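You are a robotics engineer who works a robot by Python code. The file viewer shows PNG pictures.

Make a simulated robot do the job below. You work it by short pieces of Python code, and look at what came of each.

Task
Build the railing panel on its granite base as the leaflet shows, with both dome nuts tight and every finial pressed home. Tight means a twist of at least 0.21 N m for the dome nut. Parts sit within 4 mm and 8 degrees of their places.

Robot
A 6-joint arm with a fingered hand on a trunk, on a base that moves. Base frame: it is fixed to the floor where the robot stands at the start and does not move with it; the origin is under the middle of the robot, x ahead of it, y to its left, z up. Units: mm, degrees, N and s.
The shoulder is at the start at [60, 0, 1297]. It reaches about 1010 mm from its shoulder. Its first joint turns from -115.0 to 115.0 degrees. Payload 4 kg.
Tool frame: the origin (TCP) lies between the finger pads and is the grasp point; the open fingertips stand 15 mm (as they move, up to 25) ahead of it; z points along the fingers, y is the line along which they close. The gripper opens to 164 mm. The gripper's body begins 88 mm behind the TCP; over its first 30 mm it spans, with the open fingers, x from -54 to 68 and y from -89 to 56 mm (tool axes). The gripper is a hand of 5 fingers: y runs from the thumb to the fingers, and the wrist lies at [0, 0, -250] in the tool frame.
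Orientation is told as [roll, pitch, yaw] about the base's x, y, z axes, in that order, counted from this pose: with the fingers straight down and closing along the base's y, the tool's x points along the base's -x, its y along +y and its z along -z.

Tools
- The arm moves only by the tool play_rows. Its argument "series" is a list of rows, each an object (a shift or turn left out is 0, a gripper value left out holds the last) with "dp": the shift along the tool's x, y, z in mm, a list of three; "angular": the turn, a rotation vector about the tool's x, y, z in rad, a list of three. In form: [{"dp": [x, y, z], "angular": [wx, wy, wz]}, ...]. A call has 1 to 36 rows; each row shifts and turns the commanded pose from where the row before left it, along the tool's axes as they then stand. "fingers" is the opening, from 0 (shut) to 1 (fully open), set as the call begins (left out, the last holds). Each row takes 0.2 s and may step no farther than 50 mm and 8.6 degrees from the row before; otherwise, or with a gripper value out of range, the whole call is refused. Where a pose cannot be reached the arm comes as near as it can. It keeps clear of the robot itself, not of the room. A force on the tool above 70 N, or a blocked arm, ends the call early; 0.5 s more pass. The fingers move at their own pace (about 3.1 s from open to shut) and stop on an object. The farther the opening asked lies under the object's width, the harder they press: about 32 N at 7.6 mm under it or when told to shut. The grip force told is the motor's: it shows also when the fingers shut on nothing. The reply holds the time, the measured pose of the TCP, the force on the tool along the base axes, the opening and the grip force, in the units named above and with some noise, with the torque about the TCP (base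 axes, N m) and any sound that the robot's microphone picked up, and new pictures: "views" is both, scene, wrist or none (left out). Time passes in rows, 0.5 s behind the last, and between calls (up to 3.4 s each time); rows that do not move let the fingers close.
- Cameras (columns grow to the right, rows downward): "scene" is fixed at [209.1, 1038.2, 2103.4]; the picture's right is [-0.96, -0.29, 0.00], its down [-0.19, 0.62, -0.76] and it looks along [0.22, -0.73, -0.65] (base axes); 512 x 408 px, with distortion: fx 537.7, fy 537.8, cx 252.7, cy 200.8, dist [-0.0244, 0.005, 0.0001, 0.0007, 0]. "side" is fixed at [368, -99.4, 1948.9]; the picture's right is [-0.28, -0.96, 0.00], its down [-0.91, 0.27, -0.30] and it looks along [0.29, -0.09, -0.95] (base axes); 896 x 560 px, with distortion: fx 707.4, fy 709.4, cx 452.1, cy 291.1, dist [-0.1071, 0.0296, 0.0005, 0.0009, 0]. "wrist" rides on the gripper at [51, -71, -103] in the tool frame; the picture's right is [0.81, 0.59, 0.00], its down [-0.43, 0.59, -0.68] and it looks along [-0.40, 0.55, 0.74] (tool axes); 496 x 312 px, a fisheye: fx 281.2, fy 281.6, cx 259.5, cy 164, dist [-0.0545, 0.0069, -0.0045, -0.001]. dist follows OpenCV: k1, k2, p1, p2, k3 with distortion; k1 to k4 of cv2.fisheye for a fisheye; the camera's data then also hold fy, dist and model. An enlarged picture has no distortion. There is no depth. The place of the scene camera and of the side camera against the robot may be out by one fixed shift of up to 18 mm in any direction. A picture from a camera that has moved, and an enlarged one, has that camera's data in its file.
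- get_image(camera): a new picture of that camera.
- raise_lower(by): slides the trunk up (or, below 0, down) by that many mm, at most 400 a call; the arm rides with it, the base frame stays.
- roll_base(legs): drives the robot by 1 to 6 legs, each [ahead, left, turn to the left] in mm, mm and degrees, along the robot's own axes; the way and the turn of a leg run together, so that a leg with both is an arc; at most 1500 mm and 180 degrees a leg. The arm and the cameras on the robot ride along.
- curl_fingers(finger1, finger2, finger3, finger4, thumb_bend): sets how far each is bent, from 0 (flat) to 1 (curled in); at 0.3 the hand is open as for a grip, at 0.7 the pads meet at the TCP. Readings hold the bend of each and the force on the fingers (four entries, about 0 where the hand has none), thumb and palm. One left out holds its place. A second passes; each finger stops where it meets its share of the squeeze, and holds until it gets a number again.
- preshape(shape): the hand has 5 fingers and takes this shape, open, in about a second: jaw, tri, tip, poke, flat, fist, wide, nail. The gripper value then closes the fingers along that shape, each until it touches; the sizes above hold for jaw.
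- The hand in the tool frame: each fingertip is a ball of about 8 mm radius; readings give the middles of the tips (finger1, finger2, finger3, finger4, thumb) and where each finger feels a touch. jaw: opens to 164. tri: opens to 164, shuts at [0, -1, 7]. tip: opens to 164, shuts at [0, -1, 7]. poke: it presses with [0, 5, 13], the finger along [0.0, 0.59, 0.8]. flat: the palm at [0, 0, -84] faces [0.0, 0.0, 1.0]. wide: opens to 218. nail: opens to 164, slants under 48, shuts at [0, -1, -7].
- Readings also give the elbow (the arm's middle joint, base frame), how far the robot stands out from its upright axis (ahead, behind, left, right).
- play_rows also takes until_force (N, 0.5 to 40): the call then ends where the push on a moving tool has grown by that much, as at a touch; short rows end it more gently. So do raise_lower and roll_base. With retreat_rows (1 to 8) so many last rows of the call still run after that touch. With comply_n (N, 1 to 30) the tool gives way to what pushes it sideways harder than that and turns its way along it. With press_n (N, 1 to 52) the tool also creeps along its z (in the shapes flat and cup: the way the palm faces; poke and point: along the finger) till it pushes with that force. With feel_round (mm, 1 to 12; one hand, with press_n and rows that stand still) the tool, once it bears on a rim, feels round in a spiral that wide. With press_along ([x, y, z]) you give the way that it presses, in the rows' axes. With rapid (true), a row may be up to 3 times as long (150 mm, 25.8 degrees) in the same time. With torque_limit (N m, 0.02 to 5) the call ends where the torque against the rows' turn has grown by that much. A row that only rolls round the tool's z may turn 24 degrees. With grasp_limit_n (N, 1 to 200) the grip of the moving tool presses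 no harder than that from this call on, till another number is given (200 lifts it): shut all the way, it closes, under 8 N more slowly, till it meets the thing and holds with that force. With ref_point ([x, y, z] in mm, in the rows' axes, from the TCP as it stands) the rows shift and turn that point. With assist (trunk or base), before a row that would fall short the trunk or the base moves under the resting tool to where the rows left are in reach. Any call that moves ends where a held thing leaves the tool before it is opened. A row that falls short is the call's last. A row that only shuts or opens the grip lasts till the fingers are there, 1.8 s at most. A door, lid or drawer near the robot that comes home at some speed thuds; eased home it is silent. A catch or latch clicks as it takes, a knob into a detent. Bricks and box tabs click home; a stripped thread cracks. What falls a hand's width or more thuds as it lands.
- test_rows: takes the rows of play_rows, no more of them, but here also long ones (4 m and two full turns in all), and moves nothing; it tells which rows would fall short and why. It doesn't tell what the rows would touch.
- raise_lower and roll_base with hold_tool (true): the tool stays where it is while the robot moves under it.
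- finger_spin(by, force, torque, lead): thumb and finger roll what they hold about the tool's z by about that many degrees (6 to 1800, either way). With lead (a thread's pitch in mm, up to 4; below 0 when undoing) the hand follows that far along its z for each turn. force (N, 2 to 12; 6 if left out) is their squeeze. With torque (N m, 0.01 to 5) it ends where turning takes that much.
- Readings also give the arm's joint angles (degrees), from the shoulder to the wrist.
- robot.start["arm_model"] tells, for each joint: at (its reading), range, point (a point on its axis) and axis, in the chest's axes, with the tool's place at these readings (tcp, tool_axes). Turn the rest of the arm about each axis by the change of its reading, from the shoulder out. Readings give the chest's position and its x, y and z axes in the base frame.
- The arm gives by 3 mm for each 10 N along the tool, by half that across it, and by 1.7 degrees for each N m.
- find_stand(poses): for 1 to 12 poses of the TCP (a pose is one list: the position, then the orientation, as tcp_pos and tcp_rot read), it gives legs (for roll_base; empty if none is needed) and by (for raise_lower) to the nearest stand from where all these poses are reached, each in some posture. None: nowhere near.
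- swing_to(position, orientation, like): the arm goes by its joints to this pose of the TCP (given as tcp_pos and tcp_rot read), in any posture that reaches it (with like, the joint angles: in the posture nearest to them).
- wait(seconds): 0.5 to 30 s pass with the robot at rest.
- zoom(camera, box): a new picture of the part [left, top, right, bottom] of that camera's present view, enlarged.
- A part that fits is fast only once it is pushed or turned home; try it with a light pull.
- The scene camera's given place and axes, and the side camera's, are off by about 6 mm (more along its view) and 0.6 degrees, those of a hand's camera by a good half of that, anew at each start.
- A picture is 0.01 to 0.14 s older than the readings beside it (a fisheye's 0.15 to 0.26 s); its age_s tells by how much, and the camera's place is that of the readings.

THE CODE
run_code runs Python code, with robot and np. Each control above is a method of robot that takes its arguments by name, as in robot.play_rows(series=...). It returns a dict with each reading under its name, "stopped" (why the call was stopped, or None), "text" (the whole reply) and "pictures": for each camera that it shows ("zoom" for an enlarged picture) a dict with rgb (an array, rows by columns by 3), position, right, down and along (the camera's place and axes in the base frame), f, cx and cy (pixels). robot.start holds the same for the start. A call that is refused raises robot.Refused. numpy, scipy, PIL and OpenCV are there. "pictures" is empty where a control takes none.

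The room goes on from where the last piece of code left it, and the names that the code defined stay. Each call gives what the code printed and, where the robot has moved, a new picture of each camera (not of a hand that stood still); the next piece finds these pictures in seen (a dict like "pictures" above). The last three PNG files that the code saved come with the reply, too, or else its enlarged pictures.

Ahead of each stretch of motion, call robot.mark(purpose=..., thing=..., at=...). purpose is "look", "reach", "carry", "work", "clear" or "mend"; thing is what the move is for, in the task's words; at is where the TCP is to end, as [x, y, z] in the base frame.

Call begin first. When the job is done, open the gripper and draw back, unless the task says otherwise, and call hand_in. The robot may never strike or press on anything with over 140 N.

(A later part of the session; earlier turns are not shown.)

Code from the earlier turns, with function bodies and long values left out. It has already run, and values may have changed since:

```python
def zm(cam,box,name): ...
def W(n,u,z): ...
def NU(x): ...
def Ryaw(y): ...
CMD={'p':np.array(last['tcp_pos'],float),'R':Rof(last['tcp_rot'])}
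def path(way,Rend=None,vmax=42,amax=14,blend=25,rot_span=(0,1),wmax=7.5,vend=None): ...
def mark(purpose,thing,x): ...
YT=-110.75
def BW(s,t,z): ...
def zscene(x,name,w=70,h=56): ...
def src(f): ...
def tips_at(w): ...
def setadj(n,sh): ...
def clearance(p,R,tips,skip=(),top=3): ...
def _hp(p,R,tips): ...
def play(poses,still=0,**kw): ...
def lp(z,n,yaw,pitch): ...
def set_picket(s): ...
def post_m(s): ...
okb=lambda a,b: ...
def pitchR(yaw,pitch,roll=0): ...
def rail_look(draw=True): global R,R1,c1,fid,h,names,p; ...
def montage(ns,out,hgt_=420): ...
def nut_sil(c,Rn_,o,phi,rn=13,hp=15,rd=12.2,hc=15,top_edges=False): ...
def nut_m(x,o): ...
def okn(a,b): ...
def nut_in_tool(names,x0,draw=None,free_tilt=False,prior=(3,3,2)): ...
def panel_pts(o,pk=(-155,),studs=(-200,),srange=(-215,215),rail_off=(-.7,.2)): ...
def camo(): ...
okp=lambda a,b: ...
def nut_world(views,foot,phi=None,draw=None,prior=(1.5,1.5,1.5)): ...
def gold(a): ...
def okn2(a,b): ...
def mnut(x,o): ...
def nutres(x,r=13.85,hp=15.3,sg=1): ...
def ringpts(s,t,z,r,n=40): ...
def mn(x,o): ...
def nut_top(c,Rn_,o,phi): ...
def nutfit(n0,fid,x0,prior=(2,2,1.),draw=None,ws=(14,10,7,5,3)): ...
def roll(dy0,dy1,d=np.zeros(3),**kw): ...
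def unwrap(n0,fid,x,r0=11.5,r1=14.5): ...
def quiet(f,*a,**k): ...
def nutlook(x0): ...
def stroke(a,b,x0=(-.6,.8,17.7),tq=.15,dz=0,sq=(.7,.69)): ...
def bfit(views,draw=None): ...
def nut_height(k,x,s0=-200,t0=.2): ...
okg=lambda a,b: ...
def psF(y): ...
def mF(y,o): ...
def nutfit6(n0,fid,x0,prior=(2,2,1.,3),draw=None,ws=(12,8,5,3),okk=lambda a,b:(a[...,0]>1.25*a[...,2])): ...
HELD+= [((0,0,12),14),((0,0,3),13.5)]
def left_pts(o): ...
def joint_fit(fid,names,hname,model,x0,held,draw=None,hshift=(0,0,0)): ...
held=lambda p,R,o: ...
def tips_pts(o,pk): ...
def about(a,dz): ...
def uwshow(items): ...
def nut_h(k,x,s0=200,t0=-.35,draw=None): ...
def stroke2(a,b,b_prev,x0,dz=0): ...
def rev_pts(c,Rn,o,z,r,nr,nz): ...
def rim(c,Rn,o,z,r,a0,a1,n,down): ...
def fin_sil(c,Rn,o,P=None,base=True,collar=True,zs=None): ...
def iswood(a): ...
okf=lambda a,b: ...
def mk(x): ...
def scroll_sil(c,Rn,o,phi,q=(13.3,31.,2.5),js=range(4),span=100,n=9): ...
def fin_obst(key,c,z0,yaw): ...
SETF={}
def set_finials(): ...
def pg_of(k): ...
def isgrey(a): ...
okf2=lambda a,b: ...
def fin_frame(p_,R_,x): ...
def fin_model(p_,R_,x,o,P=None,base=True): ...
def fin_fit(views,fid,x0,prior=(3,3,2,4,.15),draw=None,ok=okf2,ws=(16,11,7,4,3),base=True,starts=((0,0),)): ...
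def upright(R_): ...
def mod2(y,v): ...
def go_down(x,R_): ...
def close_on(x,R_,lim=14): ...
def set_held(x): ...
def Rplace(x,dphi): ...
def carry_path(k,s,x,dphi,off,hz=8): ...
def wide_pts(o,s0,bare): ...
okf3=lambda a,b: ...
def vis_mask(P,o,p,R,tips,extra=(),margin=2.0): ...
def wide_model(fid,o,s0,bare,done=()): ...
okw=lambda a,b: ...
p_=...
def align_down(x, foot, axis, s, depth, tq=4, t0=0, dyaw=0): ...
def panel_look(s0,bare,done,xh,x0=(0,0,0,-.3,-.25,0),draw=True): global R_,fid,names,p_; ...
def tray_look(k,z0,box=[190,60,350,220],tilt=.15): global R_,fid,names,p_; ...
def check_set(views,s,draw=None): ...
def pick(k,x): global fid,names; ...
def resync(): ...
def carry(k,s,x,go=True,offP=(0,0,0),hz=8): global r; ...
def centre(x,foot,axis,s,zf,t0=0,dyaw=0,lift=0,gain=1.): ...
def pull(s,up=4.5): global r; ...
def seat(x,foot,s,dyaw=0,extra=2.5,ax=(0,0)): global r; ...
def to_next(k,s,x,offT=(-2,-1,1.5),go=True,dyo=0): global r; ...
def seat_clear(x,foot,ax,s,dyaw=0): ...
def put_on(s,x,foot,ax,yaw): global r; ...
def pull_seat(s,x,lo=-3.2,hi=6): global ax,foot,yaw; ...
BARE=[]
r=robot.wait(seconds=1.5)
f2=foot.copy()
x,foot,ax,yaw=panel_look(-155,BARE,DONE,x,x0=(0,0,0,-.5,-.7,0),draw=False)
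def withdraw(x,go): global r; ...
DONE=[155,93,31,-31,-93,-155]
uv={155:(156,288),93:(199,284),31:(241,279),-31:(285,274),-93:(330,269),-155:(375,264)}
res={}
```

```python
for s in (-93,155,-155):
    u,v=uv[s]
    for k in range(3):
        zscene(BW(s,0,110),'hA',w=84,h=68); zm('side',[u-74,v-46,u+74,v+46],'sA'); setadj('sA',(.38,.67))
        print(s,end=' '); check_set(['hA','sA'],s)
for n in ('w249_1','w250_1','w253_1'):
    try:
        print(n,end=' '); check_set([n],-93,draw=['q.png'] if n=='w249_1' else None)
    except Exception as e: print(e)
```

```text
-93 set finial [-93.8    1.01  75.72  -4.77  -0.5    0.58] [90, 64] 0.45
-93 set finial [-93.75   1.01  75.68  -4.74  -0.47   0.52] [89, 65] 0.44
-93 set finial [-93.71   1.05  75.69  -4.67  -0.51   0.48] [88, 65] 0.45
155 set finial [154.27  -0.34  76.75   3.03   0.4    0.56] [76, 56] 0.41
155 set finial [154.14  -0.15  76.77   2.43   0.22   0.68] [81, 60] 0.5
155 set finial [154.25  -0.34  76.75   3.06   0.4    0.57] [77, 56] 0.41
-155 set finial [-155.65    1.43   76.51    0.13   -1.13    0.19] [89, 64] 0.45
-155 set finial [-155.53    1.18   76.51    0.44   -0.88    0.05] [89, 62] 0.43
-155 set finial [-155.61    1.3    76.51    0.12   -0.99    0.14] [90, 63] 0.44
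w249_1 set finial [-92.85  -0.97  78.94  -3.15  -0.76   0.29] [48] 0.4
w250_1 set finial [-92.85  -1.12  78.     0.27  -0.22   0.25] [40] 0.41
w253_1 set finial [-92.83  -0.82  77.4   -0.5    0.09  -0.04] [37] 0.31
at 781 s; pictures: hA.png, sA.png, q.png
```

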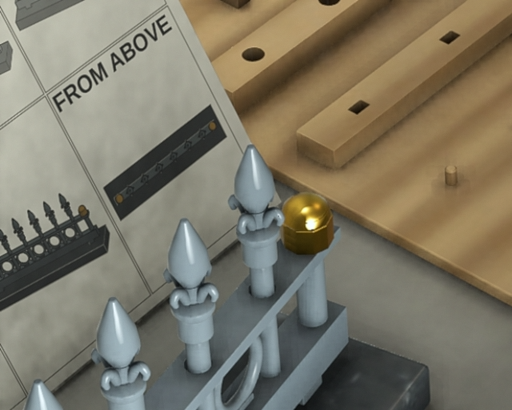

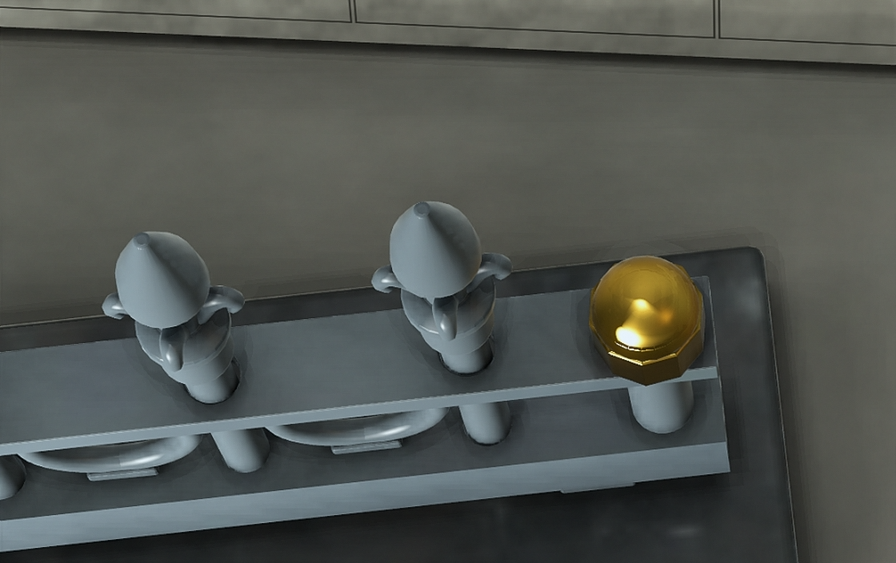

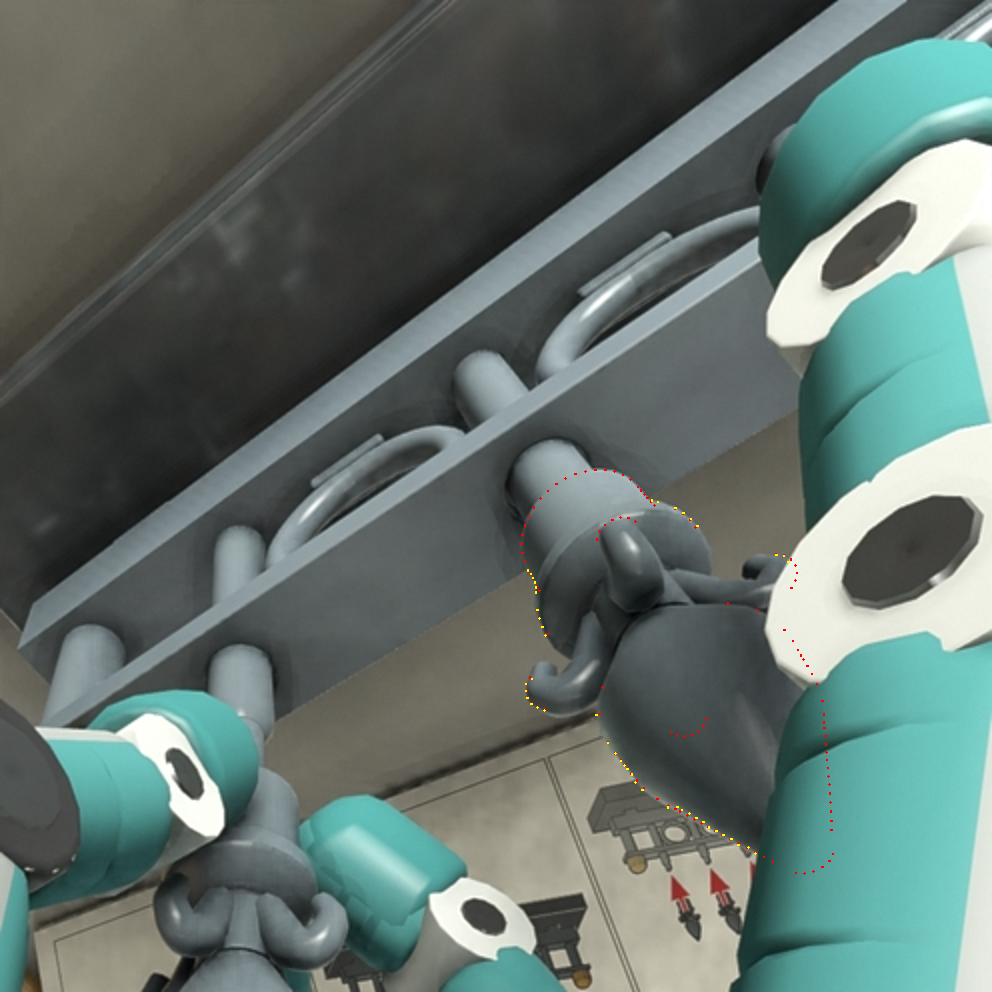

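Request:
hand_in()

```text
Handed in.
```

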